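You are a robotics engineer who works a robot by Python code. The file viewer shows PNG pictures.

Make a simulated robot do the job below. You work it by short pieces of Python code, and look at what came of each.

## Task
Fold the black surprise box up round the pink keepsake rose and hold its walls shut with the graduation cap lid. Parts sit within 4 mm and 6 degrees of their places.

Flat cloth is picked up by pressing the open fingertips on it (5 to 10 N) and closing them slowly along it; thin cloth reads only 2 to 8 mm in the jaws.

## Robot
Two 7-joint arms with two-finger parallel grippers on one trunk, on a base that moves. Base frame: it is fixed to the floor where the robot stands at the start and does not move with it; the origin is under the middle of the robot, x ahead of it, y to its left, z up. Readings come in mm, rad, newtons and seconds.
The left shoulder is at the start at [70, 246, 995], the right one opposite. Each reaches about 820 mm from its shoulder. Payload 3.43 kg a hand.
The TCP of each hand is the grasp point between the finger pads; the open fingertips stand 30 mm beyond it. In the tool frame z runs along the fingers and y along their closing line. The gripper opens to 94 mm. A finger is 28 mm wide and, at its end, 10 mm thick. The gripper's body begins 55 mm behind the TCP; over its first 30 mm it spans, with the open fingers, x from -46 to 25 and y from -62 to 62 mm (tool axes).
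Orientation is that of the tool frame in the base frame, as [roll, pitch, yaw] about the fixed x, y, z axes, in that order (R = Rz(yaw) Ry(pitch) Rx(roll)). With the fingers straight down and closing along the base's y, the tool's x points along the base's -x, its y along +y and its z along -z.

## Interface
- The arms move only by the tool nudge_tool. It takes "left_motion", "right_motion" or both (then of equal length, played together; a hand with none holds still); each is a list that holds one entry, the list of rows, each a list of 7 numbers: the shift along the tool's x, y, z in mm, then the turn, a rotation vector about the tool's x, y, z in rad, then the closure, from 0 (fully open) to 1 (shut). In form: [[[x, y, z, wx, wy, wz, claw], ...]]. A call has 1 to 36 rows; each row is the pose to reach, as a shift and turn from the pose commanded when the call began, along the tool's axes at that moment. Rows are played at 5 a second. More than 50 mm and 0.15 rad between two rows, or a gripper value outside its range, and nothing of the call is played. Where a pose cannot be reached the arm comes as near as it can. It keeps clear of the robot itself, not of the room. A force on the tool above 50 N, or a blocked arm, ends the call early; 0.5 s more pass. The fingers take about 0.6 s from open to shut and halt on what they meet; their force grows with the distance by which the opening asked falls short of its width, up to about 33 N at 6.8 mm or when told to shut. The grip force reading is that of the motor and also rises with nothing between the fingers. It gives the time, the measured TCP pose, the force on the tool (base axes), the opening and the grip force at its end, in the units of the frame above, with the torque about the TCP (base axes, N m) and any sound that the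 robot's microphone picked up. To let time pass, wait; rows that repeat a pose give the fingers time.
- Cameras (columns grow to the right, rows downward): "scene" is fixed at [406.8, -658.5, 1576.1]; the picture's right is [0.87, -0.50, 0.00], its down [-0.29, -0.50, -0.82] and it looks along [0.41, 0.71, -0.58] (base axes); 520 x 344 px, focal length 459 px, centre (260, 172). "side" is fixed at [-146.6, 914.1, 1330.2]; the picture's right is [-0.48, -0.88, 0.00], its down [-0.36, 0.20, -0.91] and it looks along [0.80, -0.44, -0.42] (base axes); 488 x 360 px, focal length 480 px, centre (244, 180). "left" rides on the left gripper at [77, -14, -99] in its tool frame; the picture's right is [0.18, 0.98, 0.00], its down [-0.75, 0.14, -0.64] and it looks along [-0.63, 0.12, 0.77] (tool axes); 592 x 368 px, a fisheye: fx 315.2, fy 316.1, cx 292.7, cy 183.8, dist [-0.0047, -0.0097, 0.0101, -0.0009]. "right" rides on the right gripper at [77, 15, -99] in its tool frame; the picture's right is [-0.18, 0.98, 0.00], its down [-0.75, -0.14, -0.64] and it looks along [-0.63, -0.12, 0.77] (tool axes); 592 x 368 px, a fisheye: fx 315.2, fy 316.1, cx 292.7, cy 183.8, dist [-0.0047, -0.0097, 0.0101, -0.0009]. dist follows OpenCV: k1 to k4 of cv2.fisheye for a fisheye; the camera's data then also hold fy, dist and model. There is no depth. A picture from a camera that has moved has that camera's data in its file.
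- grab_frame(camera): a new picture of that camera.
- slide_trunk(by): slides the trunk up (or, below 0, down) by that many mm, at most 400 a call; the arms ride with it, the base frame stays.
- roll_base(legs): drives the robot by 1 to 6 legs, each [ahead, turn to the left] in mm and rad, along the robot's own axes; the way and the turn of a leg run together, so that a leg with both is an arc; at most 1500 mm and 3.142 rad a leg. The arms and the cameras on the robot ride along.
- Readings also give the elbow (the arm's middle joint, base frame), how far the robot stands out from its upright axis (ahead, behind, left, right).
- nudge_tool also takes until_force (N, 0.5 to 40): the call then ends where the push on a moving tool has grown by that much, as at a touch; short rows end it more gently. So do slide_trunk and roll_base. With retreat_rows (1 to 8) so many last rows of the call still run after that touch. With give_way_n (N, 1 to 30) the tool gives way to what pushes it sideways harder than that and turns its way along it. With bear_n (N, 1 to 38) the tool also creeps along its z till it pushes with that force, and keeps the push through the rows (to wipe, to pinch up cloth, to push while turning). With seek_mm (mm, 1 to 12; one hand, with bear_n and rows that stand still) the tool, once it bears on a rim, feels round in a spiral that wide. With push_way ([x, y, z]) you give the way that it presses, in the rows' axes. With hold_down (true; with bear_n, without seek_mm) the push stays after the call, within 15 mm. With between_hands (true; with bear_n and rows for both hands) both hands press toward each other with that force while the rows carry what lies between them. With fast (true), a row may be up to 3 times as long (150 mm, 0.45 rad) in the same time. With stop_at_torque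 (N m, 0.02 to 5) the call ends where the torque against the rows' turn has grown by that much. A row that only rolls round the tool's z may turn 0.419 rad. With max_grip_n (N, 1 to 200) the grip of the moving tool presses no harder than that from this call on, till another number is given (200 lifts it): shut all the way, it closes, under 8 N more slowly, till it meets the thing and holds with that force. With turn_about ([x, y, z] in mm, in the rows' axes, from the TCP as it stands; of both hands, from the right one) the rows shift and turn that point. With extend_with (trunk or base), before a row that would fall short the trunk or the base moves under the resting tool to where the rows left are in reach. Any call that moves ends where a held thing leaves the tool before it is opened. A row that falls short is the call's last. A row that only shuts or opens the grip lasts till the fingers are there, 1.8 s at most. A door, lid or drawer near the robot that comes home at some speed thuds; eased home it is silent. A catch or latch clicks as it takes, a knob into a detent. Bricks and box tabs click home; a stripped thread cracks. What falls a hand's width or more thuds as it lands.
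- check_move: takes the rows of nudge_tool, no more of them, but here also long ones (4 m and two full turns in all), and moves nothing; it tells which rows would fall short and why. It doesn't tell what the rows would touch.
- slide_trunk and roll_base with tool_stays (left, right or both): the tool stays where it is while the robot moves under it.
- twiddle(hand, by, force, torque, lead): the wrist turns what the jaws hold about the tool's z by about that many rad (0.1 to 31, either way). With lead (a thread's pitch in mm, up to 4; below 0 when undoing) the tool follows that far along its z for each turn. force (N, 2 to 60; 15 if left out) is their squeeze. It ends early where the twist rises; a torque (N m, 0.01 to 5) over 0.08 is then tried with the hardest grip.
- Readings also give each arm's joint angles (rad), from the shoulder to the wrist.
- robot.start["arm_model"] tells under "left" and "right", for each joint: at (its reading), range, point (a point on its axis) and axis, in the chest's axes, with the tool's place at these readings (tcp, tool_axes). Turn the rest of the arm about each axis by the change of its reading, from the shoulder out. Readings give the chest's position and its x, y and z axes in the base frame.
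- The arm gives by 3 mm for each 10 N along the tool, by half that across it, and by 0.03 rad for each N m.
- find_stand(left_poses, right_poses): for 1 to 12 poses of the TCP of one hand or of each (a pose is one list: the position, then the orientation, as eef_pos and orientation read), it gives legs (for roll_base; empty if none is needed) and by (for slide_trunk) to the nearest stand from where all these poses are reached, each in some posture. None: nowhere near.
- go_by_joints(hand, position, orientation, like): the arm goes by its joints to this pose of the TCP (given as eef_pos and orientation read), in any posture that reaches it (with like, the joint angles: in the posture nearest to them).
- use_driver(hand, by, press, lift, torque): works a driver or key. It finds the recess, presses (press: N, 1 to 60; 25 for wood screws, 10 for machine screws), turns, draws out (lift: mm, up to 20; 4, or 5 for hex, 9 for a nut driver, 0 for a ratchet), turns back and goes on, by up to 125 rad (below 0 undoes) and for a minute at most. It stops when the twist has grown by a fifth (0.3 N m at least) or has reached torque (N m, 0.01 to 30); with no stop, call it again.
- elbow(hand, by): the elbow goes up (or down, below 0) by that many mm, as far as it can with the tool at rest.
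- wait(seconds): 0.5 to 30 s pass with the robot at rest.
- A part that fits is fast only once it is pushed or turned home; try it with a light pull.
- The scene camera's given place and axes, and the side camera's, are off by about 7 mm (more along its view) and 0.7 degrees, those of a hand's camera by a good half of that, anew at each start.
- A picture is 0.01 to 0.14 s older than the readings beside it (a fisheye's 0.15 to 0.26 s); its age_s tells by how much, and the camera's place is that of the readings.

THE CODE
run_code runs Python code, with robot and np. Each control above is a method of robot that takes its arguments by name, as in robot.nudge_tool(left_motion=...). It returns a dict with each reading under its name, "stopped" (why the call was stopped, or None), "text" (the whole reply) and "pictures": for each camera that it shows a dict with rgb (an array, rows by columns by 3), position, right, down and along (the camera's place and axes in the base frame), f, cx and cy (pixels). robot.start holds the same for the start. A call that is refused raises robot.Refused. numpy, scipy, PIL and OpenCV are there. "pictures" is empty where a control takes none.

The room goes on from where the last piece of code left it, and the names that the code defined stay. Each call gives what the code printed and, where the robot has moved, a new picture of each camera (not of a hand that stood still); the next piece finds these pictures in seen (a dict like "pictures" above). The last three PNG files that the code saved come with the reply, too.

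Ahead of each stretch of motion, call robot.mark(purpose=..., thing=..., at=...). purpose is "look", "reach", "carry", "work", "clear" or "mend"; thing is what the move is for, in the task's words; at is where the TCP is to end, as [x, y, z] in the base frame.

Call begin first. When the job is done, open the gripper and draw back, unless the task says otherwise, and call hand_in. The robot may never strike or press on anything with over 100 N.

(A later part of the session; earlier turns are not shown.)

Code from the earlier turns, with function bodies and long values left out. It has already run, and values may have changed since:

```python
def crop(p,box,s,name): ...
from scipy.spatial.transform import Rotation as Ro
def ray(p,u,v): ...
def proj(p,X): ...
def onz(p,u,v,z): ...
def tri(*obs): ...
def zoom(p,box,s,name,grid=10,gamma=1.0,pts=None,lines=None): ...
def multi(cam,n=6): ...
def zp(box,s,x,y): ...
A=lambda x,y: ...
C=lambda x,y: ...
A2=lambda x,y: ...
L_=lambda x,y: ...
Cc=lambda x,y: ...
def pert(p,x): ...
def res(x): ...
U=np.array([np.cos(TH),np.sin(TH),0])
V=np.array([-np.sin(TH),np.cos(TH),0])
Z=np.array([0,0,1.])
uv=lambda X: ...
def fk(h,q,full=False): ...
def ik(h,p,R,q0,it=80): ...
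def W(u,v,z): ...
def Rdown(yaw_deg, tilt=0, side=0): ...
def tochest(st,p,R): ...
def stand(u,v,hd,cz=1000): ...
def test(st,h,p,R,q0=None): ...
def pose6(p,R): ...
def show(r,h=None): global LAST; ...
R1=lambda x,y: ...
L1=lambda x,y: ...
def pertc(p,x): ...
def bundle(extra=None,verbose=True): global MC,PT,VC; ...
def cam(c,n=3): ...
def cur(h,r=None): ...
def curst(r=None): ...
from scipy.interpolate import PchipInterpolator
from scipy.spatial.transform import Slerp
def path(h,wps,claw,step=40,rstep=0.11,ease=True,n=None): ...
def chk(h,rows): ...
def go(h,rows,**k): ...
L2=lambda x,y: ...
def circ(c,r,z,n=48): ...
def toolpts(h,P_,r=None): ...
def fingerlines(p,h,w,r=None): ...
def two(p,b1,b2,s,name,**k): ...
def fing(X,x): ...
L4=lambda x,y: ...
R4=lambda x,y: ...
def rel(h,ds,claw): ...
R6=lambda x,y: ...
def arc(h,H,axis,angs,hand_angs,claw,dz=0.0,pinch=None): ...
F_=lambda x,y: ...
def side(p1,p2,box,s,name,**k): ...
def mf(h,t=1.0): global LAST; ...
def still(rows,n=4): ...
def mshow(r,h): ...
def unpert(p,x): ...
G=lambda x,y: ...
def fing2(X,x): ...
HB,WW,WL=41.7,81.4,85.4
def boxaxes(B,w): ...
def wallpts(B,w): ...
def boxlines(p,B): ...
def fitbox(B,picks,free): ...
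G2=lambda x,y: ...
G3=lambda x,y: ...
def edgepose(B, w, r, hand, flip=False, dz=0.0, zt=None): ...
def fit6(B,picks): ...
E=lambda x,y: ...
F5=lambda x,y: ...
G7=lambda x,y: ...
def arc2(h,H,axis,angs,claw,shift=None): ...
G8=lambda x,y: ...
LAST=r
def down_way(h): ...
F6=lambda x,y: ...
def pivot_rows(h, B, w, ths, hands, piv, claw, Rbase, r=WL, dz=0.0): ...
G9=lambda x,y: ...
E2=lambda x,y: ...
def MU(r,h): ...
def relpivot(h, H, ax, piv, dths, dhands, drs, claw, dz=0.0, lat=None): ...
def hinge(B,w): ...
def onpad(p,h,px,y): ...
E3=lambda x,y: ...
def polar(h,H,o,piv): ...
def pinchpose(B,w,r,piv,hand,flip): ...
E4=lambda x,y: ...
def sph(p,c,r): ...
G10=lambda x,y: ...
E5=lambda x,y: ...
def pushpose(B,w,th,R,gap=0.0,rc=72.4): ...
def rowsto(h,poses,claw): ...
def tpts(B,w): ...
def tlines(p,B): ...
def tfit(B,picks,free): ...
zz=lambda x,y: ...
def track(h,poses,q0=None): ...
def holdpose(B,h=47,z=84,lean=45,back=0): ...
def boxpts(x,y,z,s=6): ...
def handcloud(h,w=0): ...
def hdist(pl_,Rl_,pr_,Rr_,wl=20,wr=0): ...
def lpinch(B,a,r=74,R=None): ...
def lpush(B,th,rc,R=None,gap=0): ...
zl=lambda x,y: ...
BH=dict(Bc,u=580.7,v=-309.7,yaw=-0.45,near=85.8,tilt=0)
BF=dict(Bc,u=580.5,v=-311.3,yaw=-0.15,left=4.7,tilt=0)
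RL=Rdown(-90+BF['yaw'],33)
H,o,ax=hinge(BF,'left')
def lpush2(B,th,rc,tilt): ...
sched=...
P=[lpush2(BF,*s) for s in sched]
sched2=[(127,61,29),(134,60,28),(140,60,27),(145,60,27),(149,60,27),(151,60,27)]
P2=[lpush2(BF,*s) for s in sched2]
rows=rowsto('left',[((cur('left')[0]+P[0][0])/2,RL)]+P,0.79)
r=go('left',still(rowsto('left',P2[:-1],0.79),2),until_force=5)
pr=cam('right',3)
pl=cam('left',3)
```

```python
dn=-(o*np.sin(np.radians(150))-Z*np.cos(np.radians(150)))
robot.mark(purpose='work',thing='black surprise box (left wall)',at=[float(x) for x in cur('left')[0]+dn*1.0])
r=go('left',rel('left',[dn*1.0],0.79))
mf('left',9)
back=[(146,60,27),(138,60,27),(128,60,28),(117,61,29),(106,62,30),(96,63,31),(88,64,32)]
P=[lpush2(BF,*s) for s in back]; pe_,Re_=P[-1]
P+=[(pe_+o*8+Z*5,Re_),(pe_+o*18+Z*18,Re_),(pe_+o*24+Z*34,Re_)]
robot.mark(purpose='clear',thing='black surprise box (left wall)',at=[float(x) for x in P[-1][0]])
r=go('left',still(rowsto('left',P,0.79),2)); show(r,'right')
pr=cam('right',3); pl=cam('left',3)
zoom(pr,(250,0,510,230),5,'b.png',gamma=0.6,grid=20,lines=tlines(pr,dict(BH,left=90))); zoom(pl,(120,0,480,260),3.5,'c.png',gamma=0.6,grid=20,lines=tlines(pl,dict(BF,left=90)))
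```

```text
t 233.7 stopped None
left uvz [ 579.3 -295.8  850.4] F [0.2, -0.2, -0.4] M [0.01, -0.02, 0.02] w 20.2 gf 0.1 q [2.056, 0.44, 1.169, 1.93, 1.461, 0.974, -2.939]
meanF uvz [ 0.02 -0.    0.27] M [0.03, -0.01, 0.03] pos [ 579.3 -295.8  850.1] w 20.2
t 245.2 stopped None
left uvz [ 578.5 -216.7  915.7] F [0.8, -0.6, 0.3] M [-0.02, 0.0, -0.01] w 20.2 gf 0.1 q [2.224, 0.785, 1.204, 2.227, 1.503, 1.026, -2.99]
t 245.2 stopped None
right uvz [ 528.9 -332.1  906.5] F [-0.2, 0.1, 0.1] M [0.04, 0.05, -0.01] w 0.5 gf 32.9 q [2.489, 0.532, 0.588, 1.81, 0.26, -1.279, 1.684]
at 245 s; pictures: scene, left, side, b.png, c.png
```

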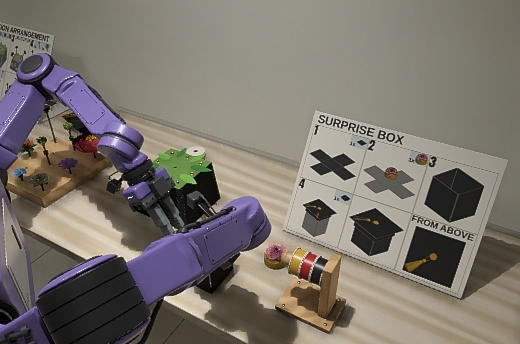

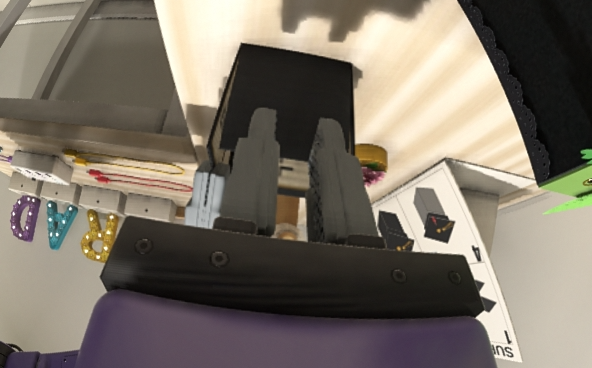

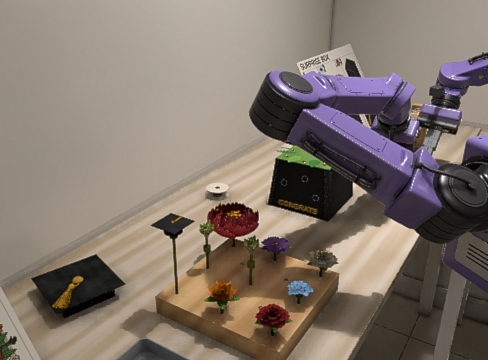

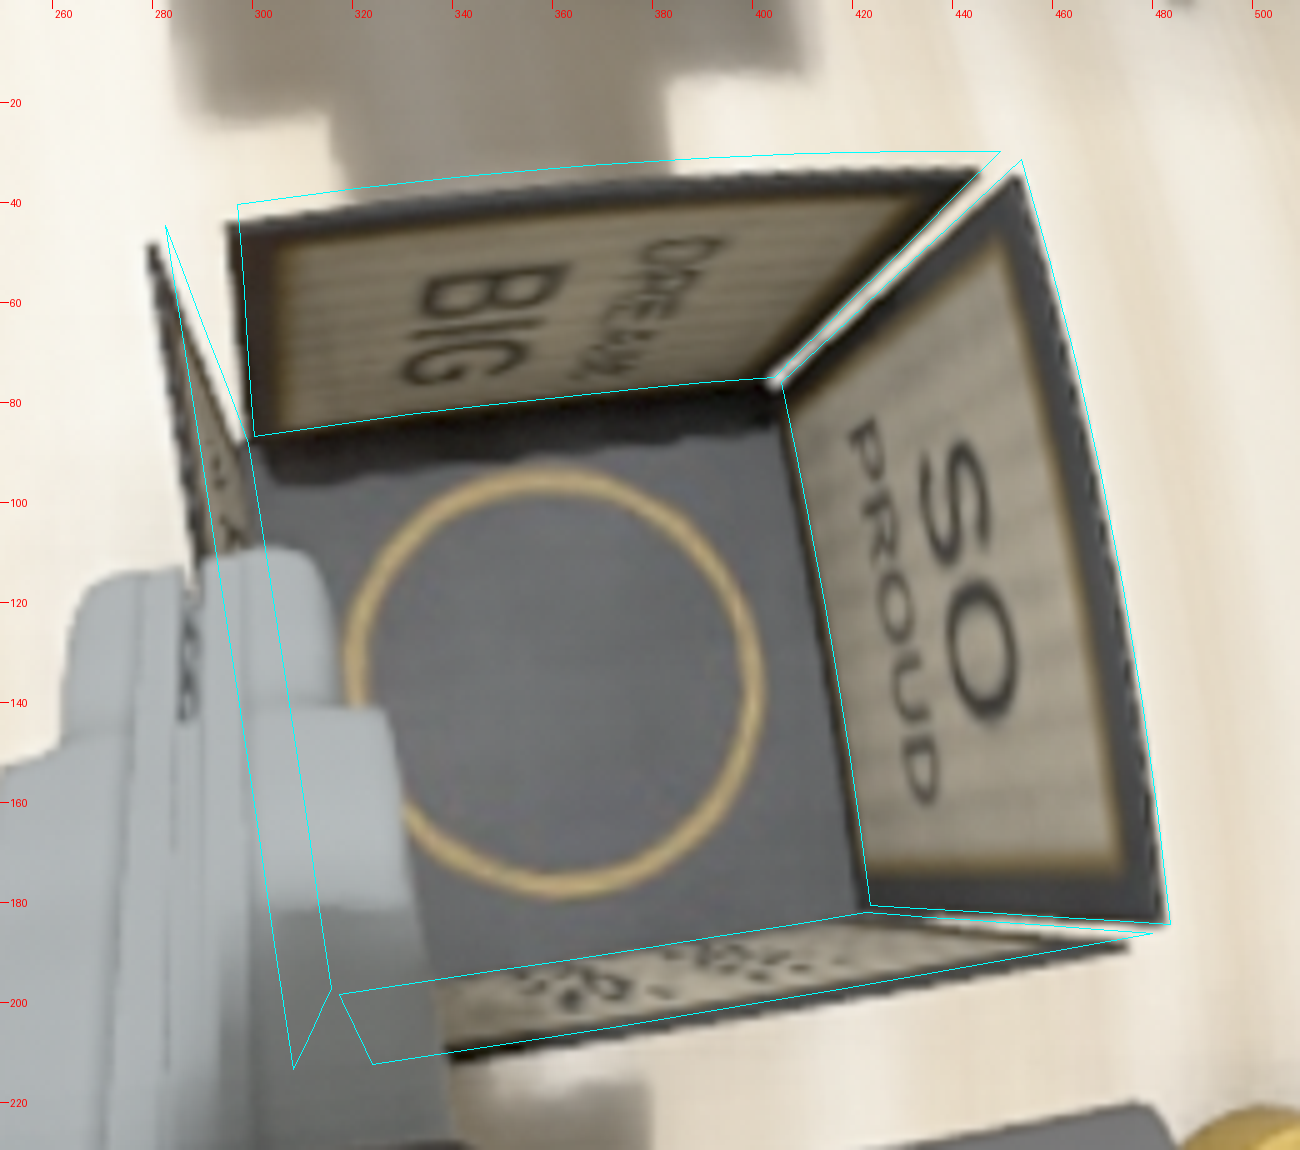

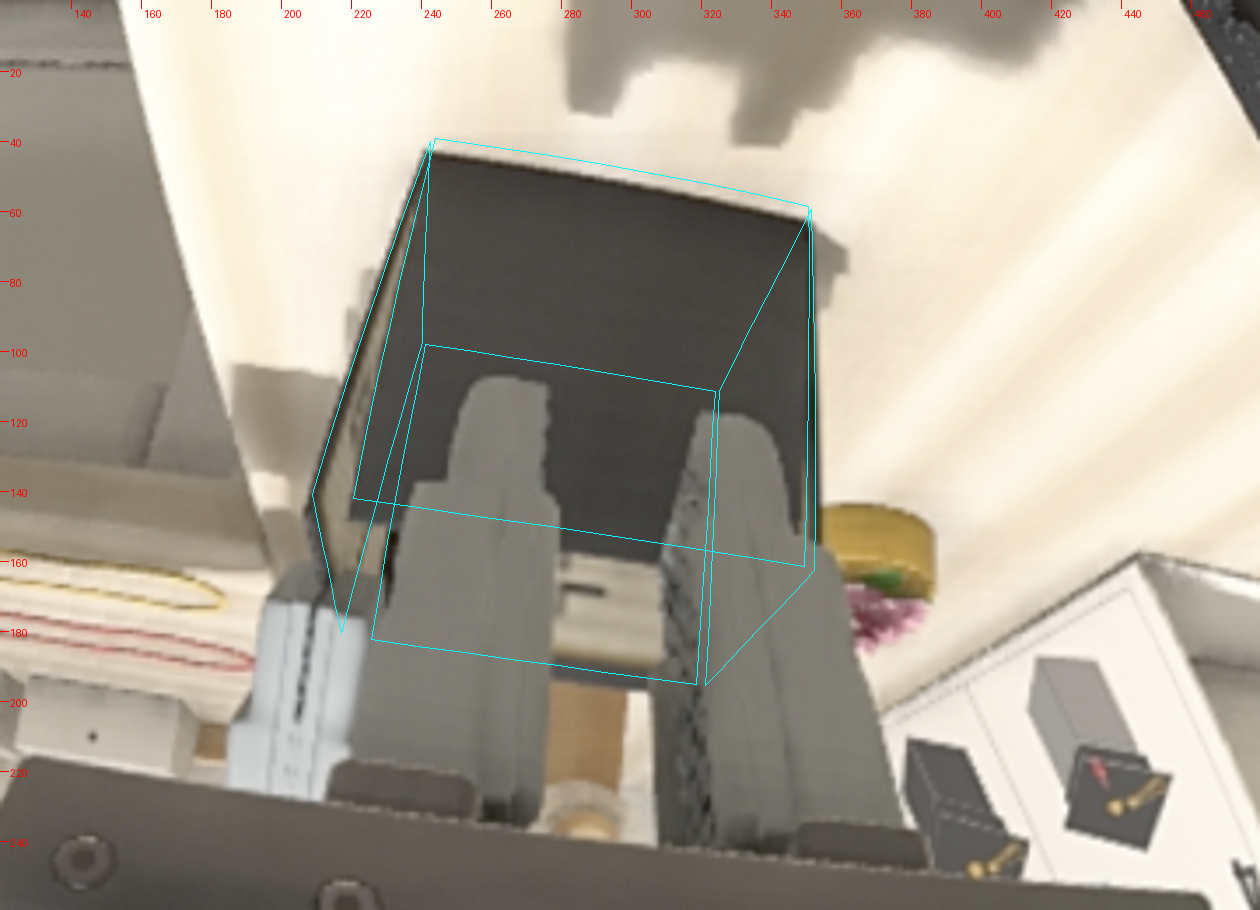

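```python
wl=[(W(585,-170,1000),Rdown(-62,25)),(W(660,0,1040),Rdown(-15,12)),(W(800,260,1040),Rdown(35,4)),(W(905,415,985),Rdown(65,0)),(W(930,445,915),Rdown(72,0))]
track('left',wl+[(W(930,445,856),Rdown(72,0))])
pr0,Rr0=cur('right'); dB=U*31.5-V*31.8
Rz_=Ro.from_rotvec(Z*np.radians(0.3)).as_matrix()
pd_=pr0+dB; Rd_=Rz_@Rr0
N1=8; t=np.arange(1,N1+1)/N1; t=3*t**2-2*t**3
rr=rowsto('right',[(pr0+dB*x,Ro.from_rotvec(Z*np.radians(0.3)*x).as_matrix()@Rr0) for x in t],1.0)
rr+=[rr[-1]]*2+[rr[-1][:6]+[0.8]]*2
# then out along the fingers and over to the rose
keep=LAST; LAST=dict(keep); LAST['right_eef_pos']=list(pd_); LAST['right_orientation']=list(Ro.from_matrix(Rd_).as_euler('xyz'))
w2=[(pd_-Rd_[:,2]*32,Rd_),(W(620,-405,945),Rdown(-68,-18)),(W(680,-421,930),Rdown(-48,-2)),(W(693,-423,900),Rdown(-45,0))]
r2=path('right',w2,0.8,n=15); LAST=keep
P2_=[(pd_+Rd_@np.array(x[:3]),Rd_@Ro.from_rotvec(x[3:6]).as_matrix()) for x in r2]
cl=[0.8]*4+list(np.linspace(0.75,0.2,11))
rr+=rowsto('right',P2_,cl)
rl=path('left',wl,[0.79,0.55],n=len(rr))
A=np.array(rl); print(len(rr),np.linalg.norm(np.diff(A[:,:3],axis=0),axis=1).max(),max((Ro.from_rotvec(A[i+1,3:6])*Ro.from_rotvec(A[i,3:6]).inv()).magnitude() for i in range(len(A)-1)))
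A=np.array(rr); print(np.linalg.norm(np.diff(A[:,:3],axis=0),axis=1).max(),max((Ro.from_rotvec(A[i+1,3:6])*Ro.from_rotvec(A[i,3:6]).inv()).magnitude() for i in range(len(A)-1)))
for (p,R),c in zip(P2_,cl):
    w=94*(1-c); C=handcloud('right',w)@R.T+p; C=np.array([uv(x) for x in C[::1]]) if False else np.c_[(C-W(0,0,0))@U,(C-W(0,0,0))@V,C[:,2]]
    inb=C[(abs(C[:,0]-612)<50)&(abs(C[:,1]+341)<46)]
    print(np.round(uv(p)),'min z over box',inb[:,2].min().round() if len(inb) else None,'knob',np.linalg.norm(C-[615,-474,908],axis=1).min().round())
c=robot.check_move(left_motion=[rl],right_motion=[rr]); print(c['text'][:600])
```

```text
[ 585. -170. 1000.] [ 2.51  0.77  1.24  2.19  1.57  1.43 -2.7 ] 0.0
[ 660.    0. 1040.] [ 2.88  1.11  0.94  2.16  1.37  2.13 -2.64] 0.0
[ 800.  260. 1040.] [ 2.88  1.36  0.68  1.61  0.79  2.42 -2.6 ] 0.38
[905. 415. 985.] [ 2.94  1.29  0.35  0.82  0.79  2.37 -2.97] 0.02
[930. 445. 915.] [ 2.61  1.33  0.51  0.66  1.    2.12 -2.81] 0.0
[930. 445. 856.] [ 2.56  1.43  0.53  0.75  1.04  1.98 -2.69] 0.0
27 48.89979379717327 0.14148241044603413
18.98054307238658 0.09583748229924077
[ 558. -375.  921.] min z over box 889.0 knob 55.0
[ 560. -384.  932.] min z over box 900.0 knob 57.0
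[ 566. -387.  936.] min z over box 903.0 knob 57.0
[ 575. -391.  939.] min z over box 907.0 knob 59.0
[ 585. -394.  942.] min z over box 910.0 knob 64.0
[ 597. -398.  944.] min z over box 914.0 knob 68.0
[ 610. -402.  945.] min z over box 915.0 knob 65.0
[ 622. -406.  945.] min z over box 916.0 knob 55.0
[ 634. -409.  944.] min z over box 917.0 knob 43.0
[ 646. -413.  942.] min z over box 916.0 knob 32.0
[ 658. -416.  939.] min z over box 1025.0 knob 27.0
[ 669. -419.  935.] min z over box 1020.0 knob 29.0
[ 679. -421.  931.] min z over box 1015.0 knob 33.0
[ 687. -422.  917.] min z over box 1000.0 knob 35.0
[ 693. -423.  900.] min z over box 982.0 knob 36.0
left hand would fall short: row 16, 17, 18, 19, 20, 21, 22, 23, 24, 25, 26, 27 (row 16: joint 1, 7 at its end (1 is at the shoulder); short by 37.0 mm and 0.105 rad; another posture of the arm reaches the last pose; with extend_with the robot looks for a place from which the rows are in reach)
at 245 s; pictures: scene, side
```

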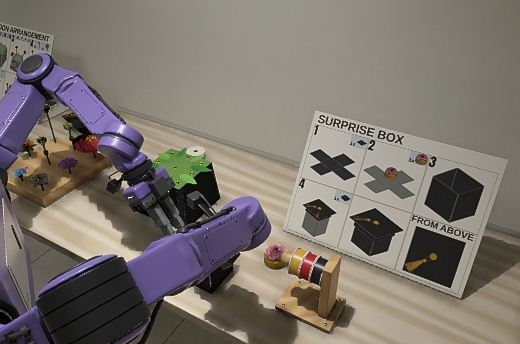

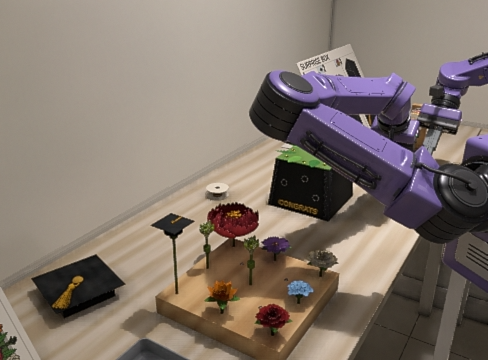

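```python
wl=[(W(590,-185,975),Rdown(-55,24)),(W(640,-90,990),Rdown(-5,14)),(W(735,90,990),Rdown(50,8)),(W(860,310,975),Rdown(98,4)),(W(920,425,940),Rdown(114,1)),(W(930,445,910),Rdown(117,0))]
track('left',wl+[(W(930,445,856),Rdown(117,0))])
N=32
rl=path('left',wl,[0.79,0.55],n=N)
rr2=rr+[rr[-1]]*(N-len(rr))
A=np.array(rl); print(len(rl),np.linalg.norm(np.diff(A[:,:3],axis=0),axis=1).max(),max((Ro.from_rotvec(A[i+1,3:6])*Ro.from_rotvec(A[i,3:6]).inv()).magnitude() for i in range(len(A)-1)))
c=robot.check_move(left_motion=[rl],right_motion=[rr2]); print(c['text'][:600])
```

```text
[ 590. -185.  975.] [ 2.47  0.69  1.21  2.17  1.51  1.41 -2.53] 0.0
[640. -90. 990.] [ 2.65  0.8   1.02  2.13  1.5   1.81 -2.1 ] 0.0
[735.  90. 990.] [ 2.91  1.33  0.71  2.06  0.91  2.49 -2.03] 0.0
[860. 310. 975.] [ 2.91  1.49  0.64  1.34  0.34  2.71 -2.23] 0.08
[920. 425. 940.] [ 2.74  1.39  0.6   0.81  0.71  2.3  -2.09] 0.0
[930. 445. 910.] [ 2.53  1.36  0.66  0.67  0.9   2.15 -2.04] 0.0
[930. 445. 856.] [ 2.46  1.45  0.68  0.75  0.98  2.01 -1.92] 0.0
32 40.79760506640594 0.1511609484345446
left hand would fall short: row 22, 23, 24, 25, 26 (row 22: joint 1, 6 at its end (1 is at the shoulder); short by 17.0 mm and 0.052 rad; another posture of the arm reaches the last pose; with extend_with the robot looks for a place from which the rows are in reach)
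at 245 s; pictures: scene, side
```

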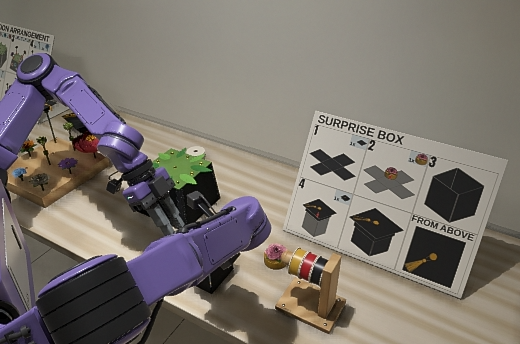

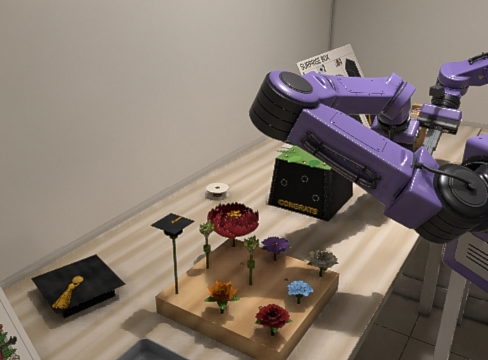

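```python
def dense(wps,n=30):
    Ps=np.array([w[0] for w in wps]); Rs=Ro.from_matrix([w[1] for w in wps])
    s=np.r_[0,np.cumsum([max(np.linalg.norm(Ps[i+1]-Ps[i])/40,(Rs[i+1]*Rs[i].inv()).magnitude()/0.11) for i in range(len(wps)-1)])]
    ss=np.linspace(0,s[-1],n); return list(zip(PchipInterpolator(s,Ps)(ss),Slerp(s,Rs)(ss).as_matrix()))
def trk(h,poses,dz=0,q0=None,verbose=False):
    st=list(curst()); st[3]+=dz; q=np.array(LAST[h+'_joint angles']) if q0 is None else q0; E=[];Q=[]
    for p,R in poses:
        q,e=test(tuple(st),h,p,R,q); E.append(e); Q.append(q)
    Q=np.array(Q); print(h,'dz',dz,'maxerr',round(max(E),3),'min',Q.min(0).round(2),'max',Q.max(0).round(2)); return q
out=dense([cur('left')]+wl+[(W(930,445,856),Rdown(117,0))],45)
carry=dense([(W(930,445,856),Rdown(117,0)),(W(925,425,920),Rdown(117,0)),(W(880,200,985),Rdown(122,0)),(W(760,-80,1005),Rdown(130,0)),(W(640,-300,990),Rdown(135,0)),(W(614,-341,950),Rdown(135,0)),(W(614,-341,917),Rdown(135,0))],45)
for dz in (0,60,120,180):
    q=trk('left',out,dz); trk('left',carry,dz,q)
    trk('right',P2_+[(W(693,-423,837),Rdown(-45)),(W(690,-420,935),Rdown(-45)),(W(614,-341,935),Rdown(-45)),(W(614,-341,838),Rdown(-45))],dz)
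```

```text
left dz 0 maxerr 0.095 min [ 2.31  0.65  0.64  0.68  0.16  0.94 -2.97] max [ 2.93  1.54  1.13  2.23  1.63  2.79 -1.91]
left dz 0 maxerr 0.001 min [ 1.86  0.05  0.77  0.75  0.54  2.01 -2.01] max [2.71 1.46 1.51 1.65 1.24 2.52 0.26]
right dz 0 maxerr 0.001 min [ 2.04 -0.    0.6   0.84 -0.27 -1.86  1.17] max [ 2.47  0.5   0.72  1.58  0.34 -1.21  1.72]
left dz 60 maxerr 0.001 min [ 2.14  0.68  0.59  0.77  0.19  0.9  -2.85] max [ 2.92  1.72  1.15  2.27  1.42  2.81 -1.8 ]
left dz 60 maxerr 0.001 min [ 1.86  0.07  0.71  0.78  0.62  1.78 -1.88] max [2.6  1.56 1.37 1.76 1.39 2.34 0.38]
right dz 60 maxerr 0.001 min [ 1.95 -0.01  0.58  0.94 -0.35 -1.67  1.13] max [ 2.41  0.5   0.67  1.61  0.27 -1.06  1.61]
left dz 120 maxerr 0.001 min [ 2.04  0.66  0.21  0.73  0.24  0.78 -2.69] max [ 2.93  1.84  1.08  2.32  1.68  2.62 -1.68]
left dz 120 maxerr 0.001 min [ 1.92  0.    0.17  0.73  0.64  1.48 -1.75] max [2.94 1.67 1.12 1.82 1.68 2.2  0.46]
right dz 120 maxerr 0.001 min [ 1.83 -0.05  0.54  0.89 -0.4  -1.52  1.08] max [ 2.32  0.49  0.61  1.61  0.2  -0.92  1.51]
left dz 180 maxerr 0.001 min [ 1.75  0.63  0.27  0.6   0.5   0.7  -2.53] max [ 2.68  1.86  1.03  2.35  2.06  2.26 -1.59]
left dz 180 maxerr 0.001 min [ 1.75 -0.03  0.09  0.6   0.78  1.35 -1.8 ] max [2.91 1.7  1.04 1.85 2.06 1.99 0.51]
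right dz 180 maxerr 0.001 min [ 1.68 -0.09  0.47  0.77 -0.43 -1.39  1.03] max [ 2.22  0.47  0.57  1.56  0.16 -0.81  1.42]
at 245 s; pictures: none, as the robot has not moved
```

```python
wl=[(W(592,-195,975),Rdown(-58,25)),(W(660,-135,995),Rdown(-12,16)),(W(775,-10,998),Rdown(38,10)),(W(885,210,975),Rdown(85,5)),(W(925,410,940),Rdown(112,1)),(W(930,445,910),Rdown(117,0))]
N=34
rl=path('left',wl,[0.79,0.55],n=N)
A=np.array(rl); print(len(rl),np.linalg.norm(np.diff(A[:,:3],axis=0),axis=1).max(),max((Ro.from_rotvec(A[i+1,3:6])*Ro.from_rotvec(A[i,3:6]).inv()).magnitude() for i in range(len(A)-1)))
p0,R0=cur('left')
def tocloud(C): return np.c_[(C-W(0,0,0))@U,(C-W(0,0,0))@V,C[:,2]]
for x in rl[::2]:
    p=p0+R0@np.array(x[:3]); R=R0@Ro.from_rotvec(x[3:6]).as_matrix(); C=tocloud(handcloud('left',35)@R.T+p)
    pot=C[(C[:,0]>645)&(C[:,0]<845)&(C[:,1]>-200)&(C[:,1]<-5)]
    print(np.round(uv(p)),'over pot',pot[:,2].min().round() if len(pot) else None,'minicap',np.linalg.norm(C-[764,376,950],axis=1).min().round())
rr2=rr+[rr[-1]]*(N+2-len(rr))
c=robot.check_move(left_motion=[still(rl,2)],right_motion=[rr2]); print(c['text'][:600])
```

```text
34 41.288861218483305 0.14211070122485742
[ 579. -216.  923.] over pot None minicap 461.0
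[ 582. -212.  942.] over pot None minicap 471.0
[ 586. -205.  961.] over pot None minicap 486.0
[ 592. -195.  975.] over pot None minicap 506.0
[ 605. -181.  984.] over pot 961.0 minicap 508.0
[ 627. -164.  990.] over pot 959.0 minicap 492.0
[ 654. -141.  995.] over pot 962.0 minicap 474.0
[ 686. -112.  996.] over pot 963.0 minicap 443.0
[725. -75. 997.] over pot 965.0 minicap 404.0
[764. -28. 998.] over pot 966.0 minicap 360.0
[798.  32. 996.] over pot 1025.0 minicap 308.0
[834. 103. 989.] over pot 1056.0 minicap 246.0
[869. 176. 980.] over pot None minicap 191.0
[898. 248. 970.] over pot None minicap 150.0
[913. 324. 960.] over pot None minicap 115.0
[922. 388. 947.] over pot None minicap 106.0
[928. 430. 925.] over pot None minicap 114.0
left hand would fall short: row 27 (row 27: joint 3, 7 at its end (1 is at the shoulder); short by 31.0 mm and 4.817 rad; another posture of the arm reaches the last pose; with extend_with the robot looks for a place from which the rows are in reach)
at 245 s; pictures: scene, side
```

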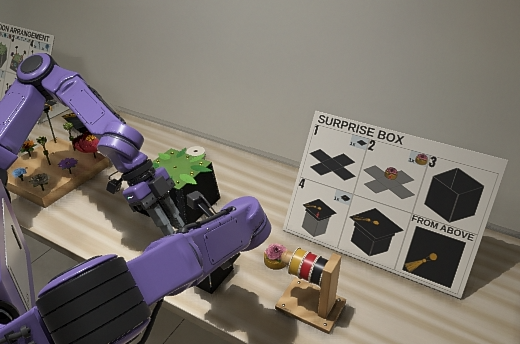

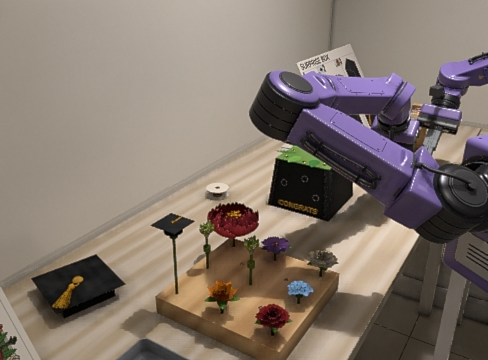

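```python
def unwrap(rows):
    out=[list(rows[0])]
    for x in rows[1:]:
        v=np.array(x[3:6]); n=np.linalg.norm(v); pv=np.array(out[-1][3:6])
        if n>1e-6:
            v2=v*(1-2*np.pi/n)
            if np.linalg.norm(v2-pv)<np.linalg.norm(v-pv): v=v2
        out.append(list(x[:3])+[float(a) for a in v]+[x[6]])
    return out
rl=unwrap(rl); A=np.array(rl); print(np.linalg.norm(np.diff(A[:,3:6],axis=0),axis=1).round(3))
c=robot.check_move(left_motion=[still(rl,2)],right_motion=[rr2]); print(c['text'][:600])
```

```text
[0.066 0.075 0.084 0.092 0.1   0.107 0.113 0.119 0.124 0.129 0.133 0.136
 0.138 0.141 0.142 0.143 0.143 0.142 0.141 0.141 0.138 0.135 0.132 0.127
 0.122 0.101 0.096 0.09  0.084 0.077 0.068 0.052 0.045]
every row is in reach
at 245 s; pictures: scene, side
```

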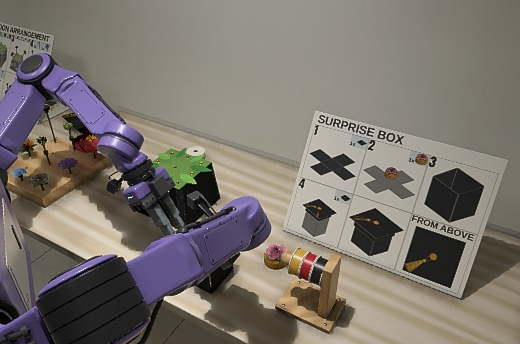

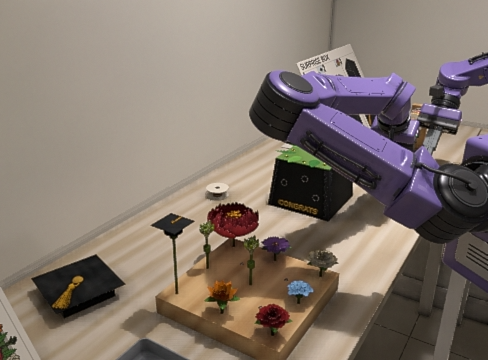

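```python
robot.mark(purpose='carry',thing='black surprise box',at=[float(x) for x in pd_])
r=go('right',rr[:9]+[rr[8][:6]+[0.8]])
if r['stopped'] is None and r['right_grip_width']>12:
    p1,R1=cur('right')
    w2=[(p1-R1[:,2]*32,R1),(W(620,-405,947),Rdown(-68,-18)),(W(680,-419,932),Rdown(-48,-2)),(W(693,-423,900),Rdown(-45,0))]
    r2=path('right',w2,0.8,n=17)
    for x,c in zip(r2,[0.8]*5+list(np.linspace(0.75,0.2,12))): x[6]=float(c)
    rl=unwrap(path('left',wl,[0.79,0.55],n=34))
    robot.mark(purpose='reach',thing='pink keepsake rose (right hand), graduation cap lid (left hand)',at=[float(x) for x in w2[-1][0]])
    r=robot.nudge_tool(left_motion=[still(rl,2)],right_motion=[still(r2,19)]); show(r)
ps=cam('scene',4); pr=cam('right',3); pl=cam('left',4); pd=cam('side',4)
BN=dict(BF,u=612.2,v=-342.2,yaw=0,left=90.3)
zoom(ps,(175,205,295,305),7,'a.png',gamma=0.6,lines=tlines(ps,BN)); zoom(pr,(80,0,520,260),3,'b.png',gamma=0.6,grid=20,lines=tlines(pr,BN)); zoom(pl,(120,0,480,260),3.5,'c.png',gamma=0.6,grid=20)
```

```text
t 247.4 stopped None
right uvz [ 561.  -364.5  905.4] F [0.2, 0.1, 0.6] M [-0.06, 0.01, -0.01] w 19.2 gf 0.1 q [2.384, 0.476, 0.602, 1.606, 0.314, -1.407, 1.676]
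t 254.8 stopped None
left uvz [931.5 446.5 908.7] F [0.9, -0.3, 0.2] M [0.0, -0.02, 0.01] w 41.0 gf 0.1 q [2.477, 1.361, 0.724, 0.641, 0.883, 2.159, -2.054]
right uvz [ 693.1 -423.2  902.4] F [-0.2, -0.7, -0.6] M [-0.03, 0.0, 0.04] w 75.1 gf 0.0 q [2.11, -0.002, 0.691, 0.864, -0.077, -1.677, 1.229]
at 255 s; pictures: scene, right, left, side, a.png, b.png, c.png
```

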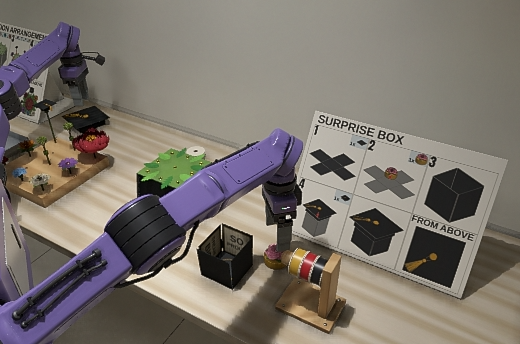

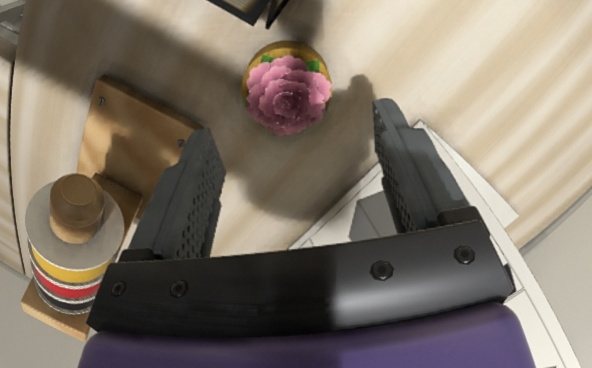

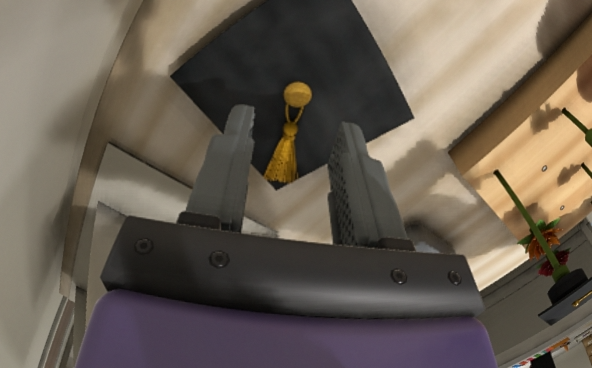

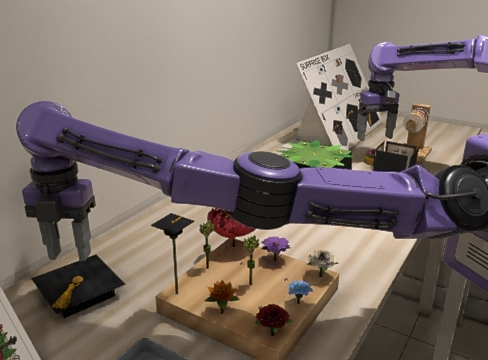

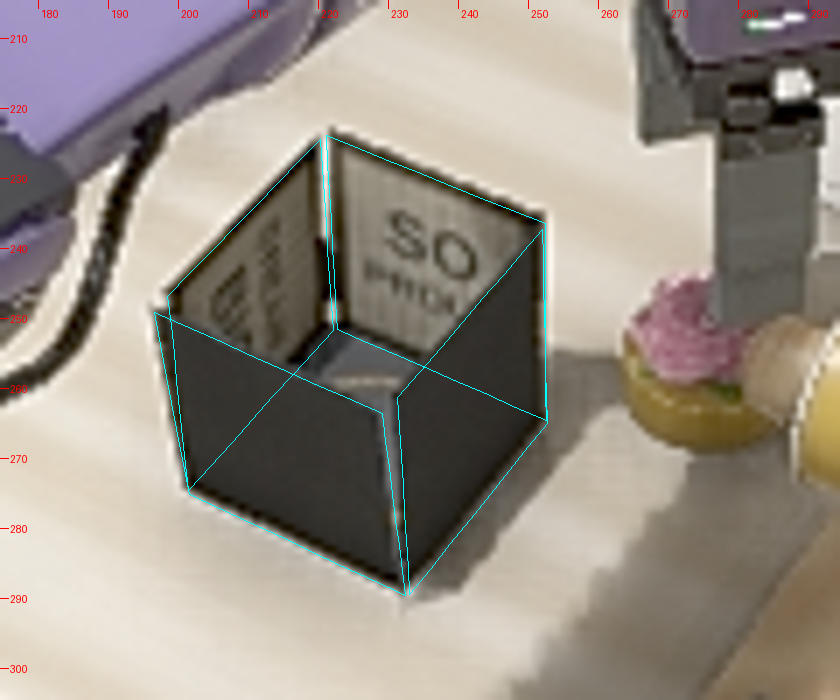

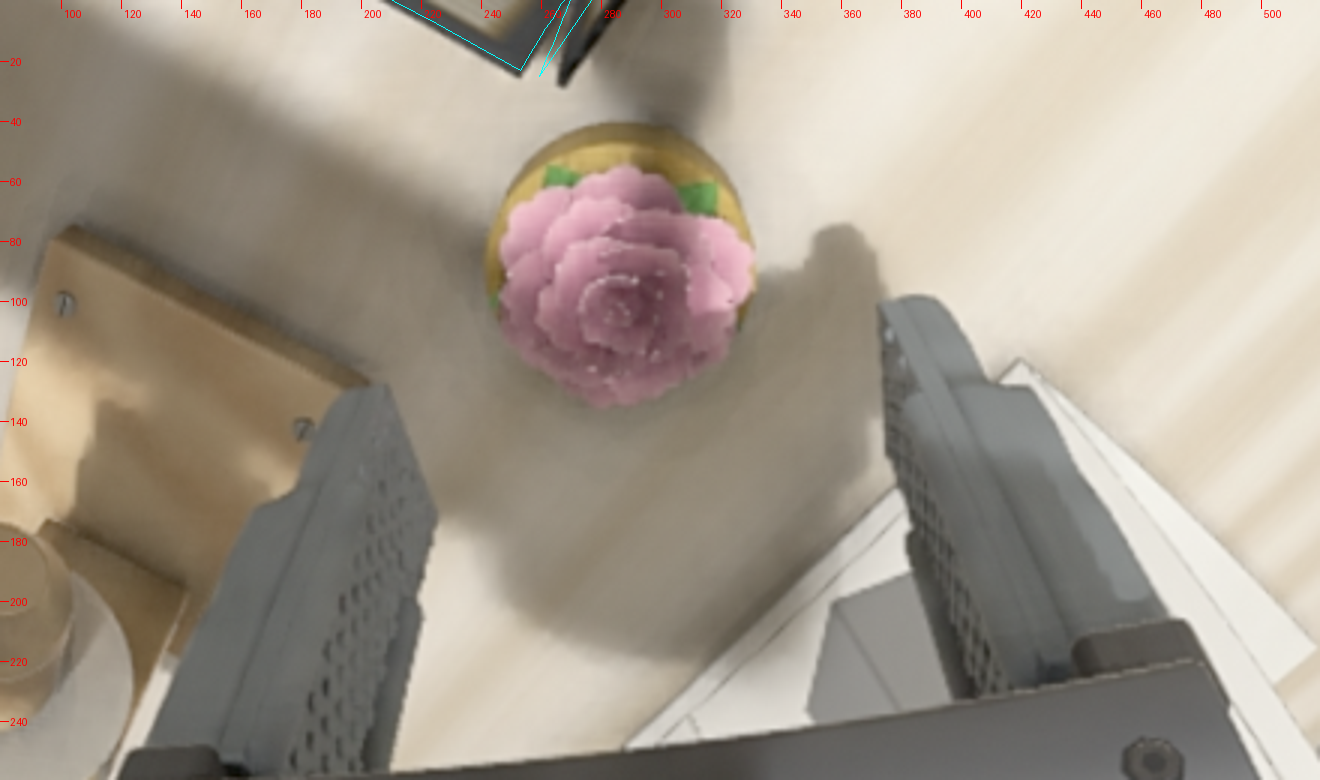

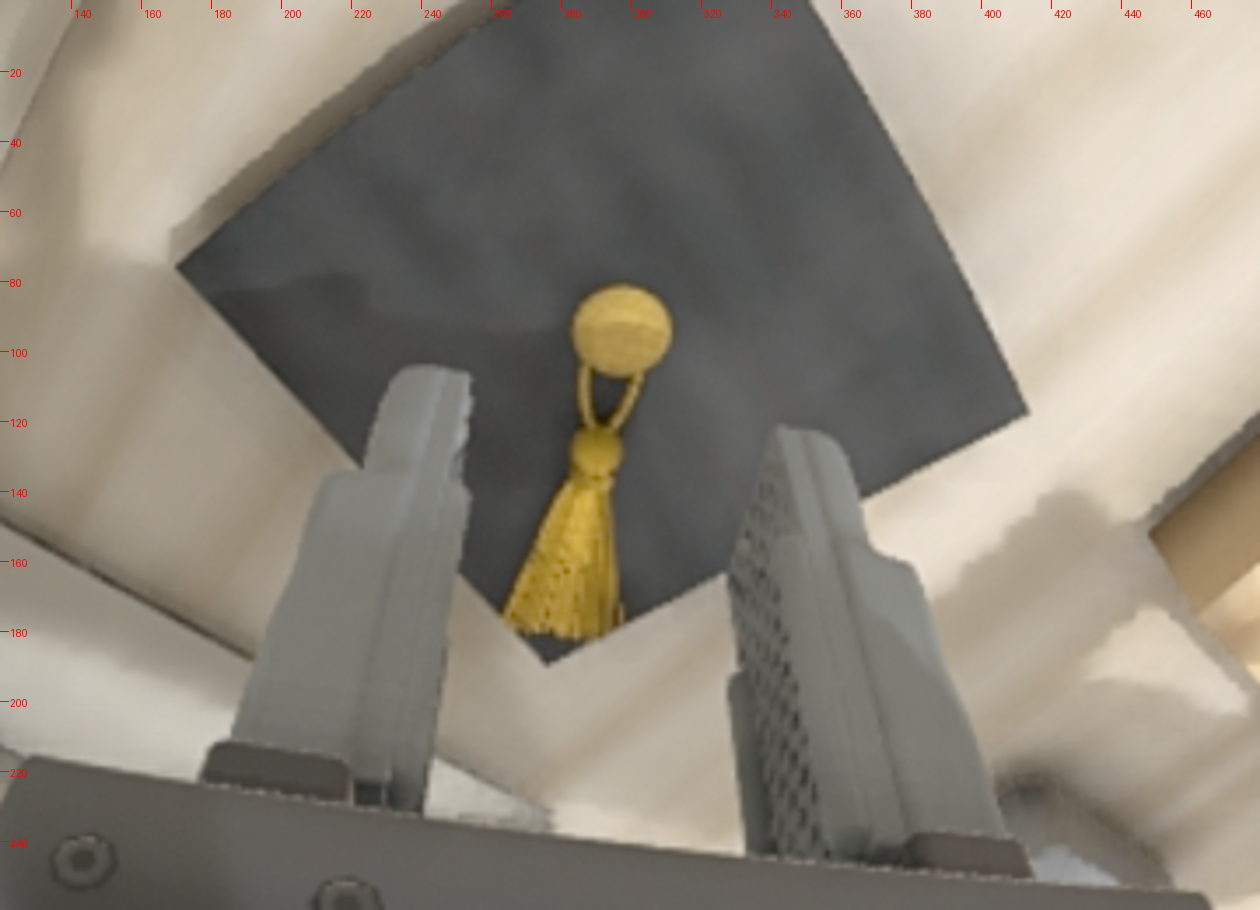

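```python
def cpts(c,r,n=40): 
    a=np.linspace(0,2*np.pi,n); return c+np.outer(np.cos(a),U)*r+np.outer(np.sin(a),V)*r
pr=cam('right',6)
zoom(pr,(230,25,345,145),9,'b.png',gamma=0.6,grid=10,lines=[proj(pr,cpts(W(693,-423,z),28)) for z in (799,819)])
zs=lambda x,y: zp((175,205,295,305),7,x,y)
pk=[(ps,'near',1,zs(154,312)),(ps,'near',2,zs(383,412)),(ps,'right',1,zs(395,392)),(ps,'far',1,zs(545,213)),(ps,'far',2,zs(329,128)),(ps,'left',1,zs(321,132)),(ps,'left',2,zs(166,291)),(ps,'near',3,zs(406,591)),(ps,'near',0,zs(187,489)),(ps,'far',0,zs(547,419))]
BS=tfit(BN,pk,['u','v','yaw','near','far','left','right'])
```

```text
{'u': 613.77, 'v': -341.14, 'yaw': 0.13, 'near': 85.07, 'far': 87.79, 'left': 89.93, 'right': 91.01, 'tilt': 0} res [-0.1 -0.2 -0.3 -0.1  0.  -0.1  0.4  0.4  0.   0.  -0.3  0.4  0.1  0.1
 -0.  -0.   0.3  0.1 -0.2 -0.5]
at 255 s; pictures: b.png
```

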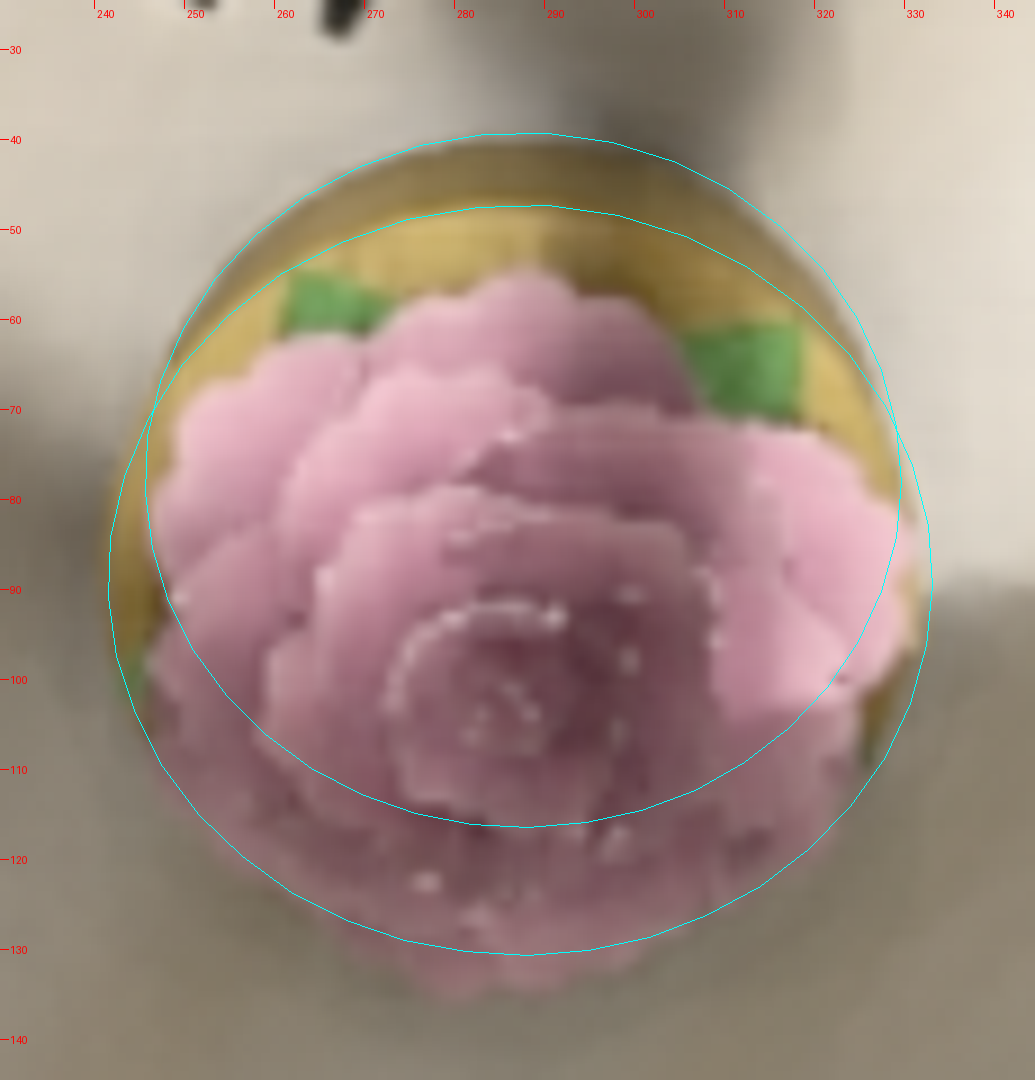

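```python
RR=Rdown(-45); pg=W(693,-423.3,837.5)
robot.mark(purpose='reach',thing='pink keepsake rose',at=[float(x) for x in pg])
rows=path('right',[(pg,RR)],[0.2,0.28],n=6)
r=go('right',still(rows,1)+[rows[-1][:6]+[1.0]],max_grip_n=12)
pgr=cam('right',3); zoom(pgr,(200,60,400,240),6,'a.png',gamma=0.6,grid=10,lines=[proj(pgr,cpts(W(693,-423,z),28)) for z in (799,819)])
GR=cur('right')
if 53<r['right_grip_width']<57:
    pa=W(612.8,-341.6,938)
    robot.mark(purpose='carry',thing='pink keepsake rose',at=[float(x) for x in W(612.8,-341.6,839)])
    rows=path('right',[(W(692,-422,900),RR),(W(672,-402,942),RR),(W(635,-364,946),RR),(pa,RR)],1.0,n=13)
    r=go('right',still(rows,2))
pr=cam('right',5); ps=cam('scene',4)
zoom(pr,(160,0,440,240),4.5,'b.png',gamma=0.6,grid=20,lines=tlines(pr,BS))
```

```text
t 258.1 stopped None
right uvz [ 692.7 -424.   837. ] F [0.4, 0.2, -0.3] M [0.01, 0.0, -0.02] w 55.4 gf 9.8 q [2.044, 0.0, 0.637, 0.941, -0.159, -1.487, 1.166]
t 261.1 stopped None
right uvz [ 613.2 -341.3  936.5] F [-0.2, 0.7, 0.2] M [0.01, 0.0, -0.02] w 55.4 gf 9.6 q [2.475, 0.124, 0.723, 1.47, -0.103, -1.478, 1.365]
at 261 s; pictures: scene, right, side, a.png, b.png
```

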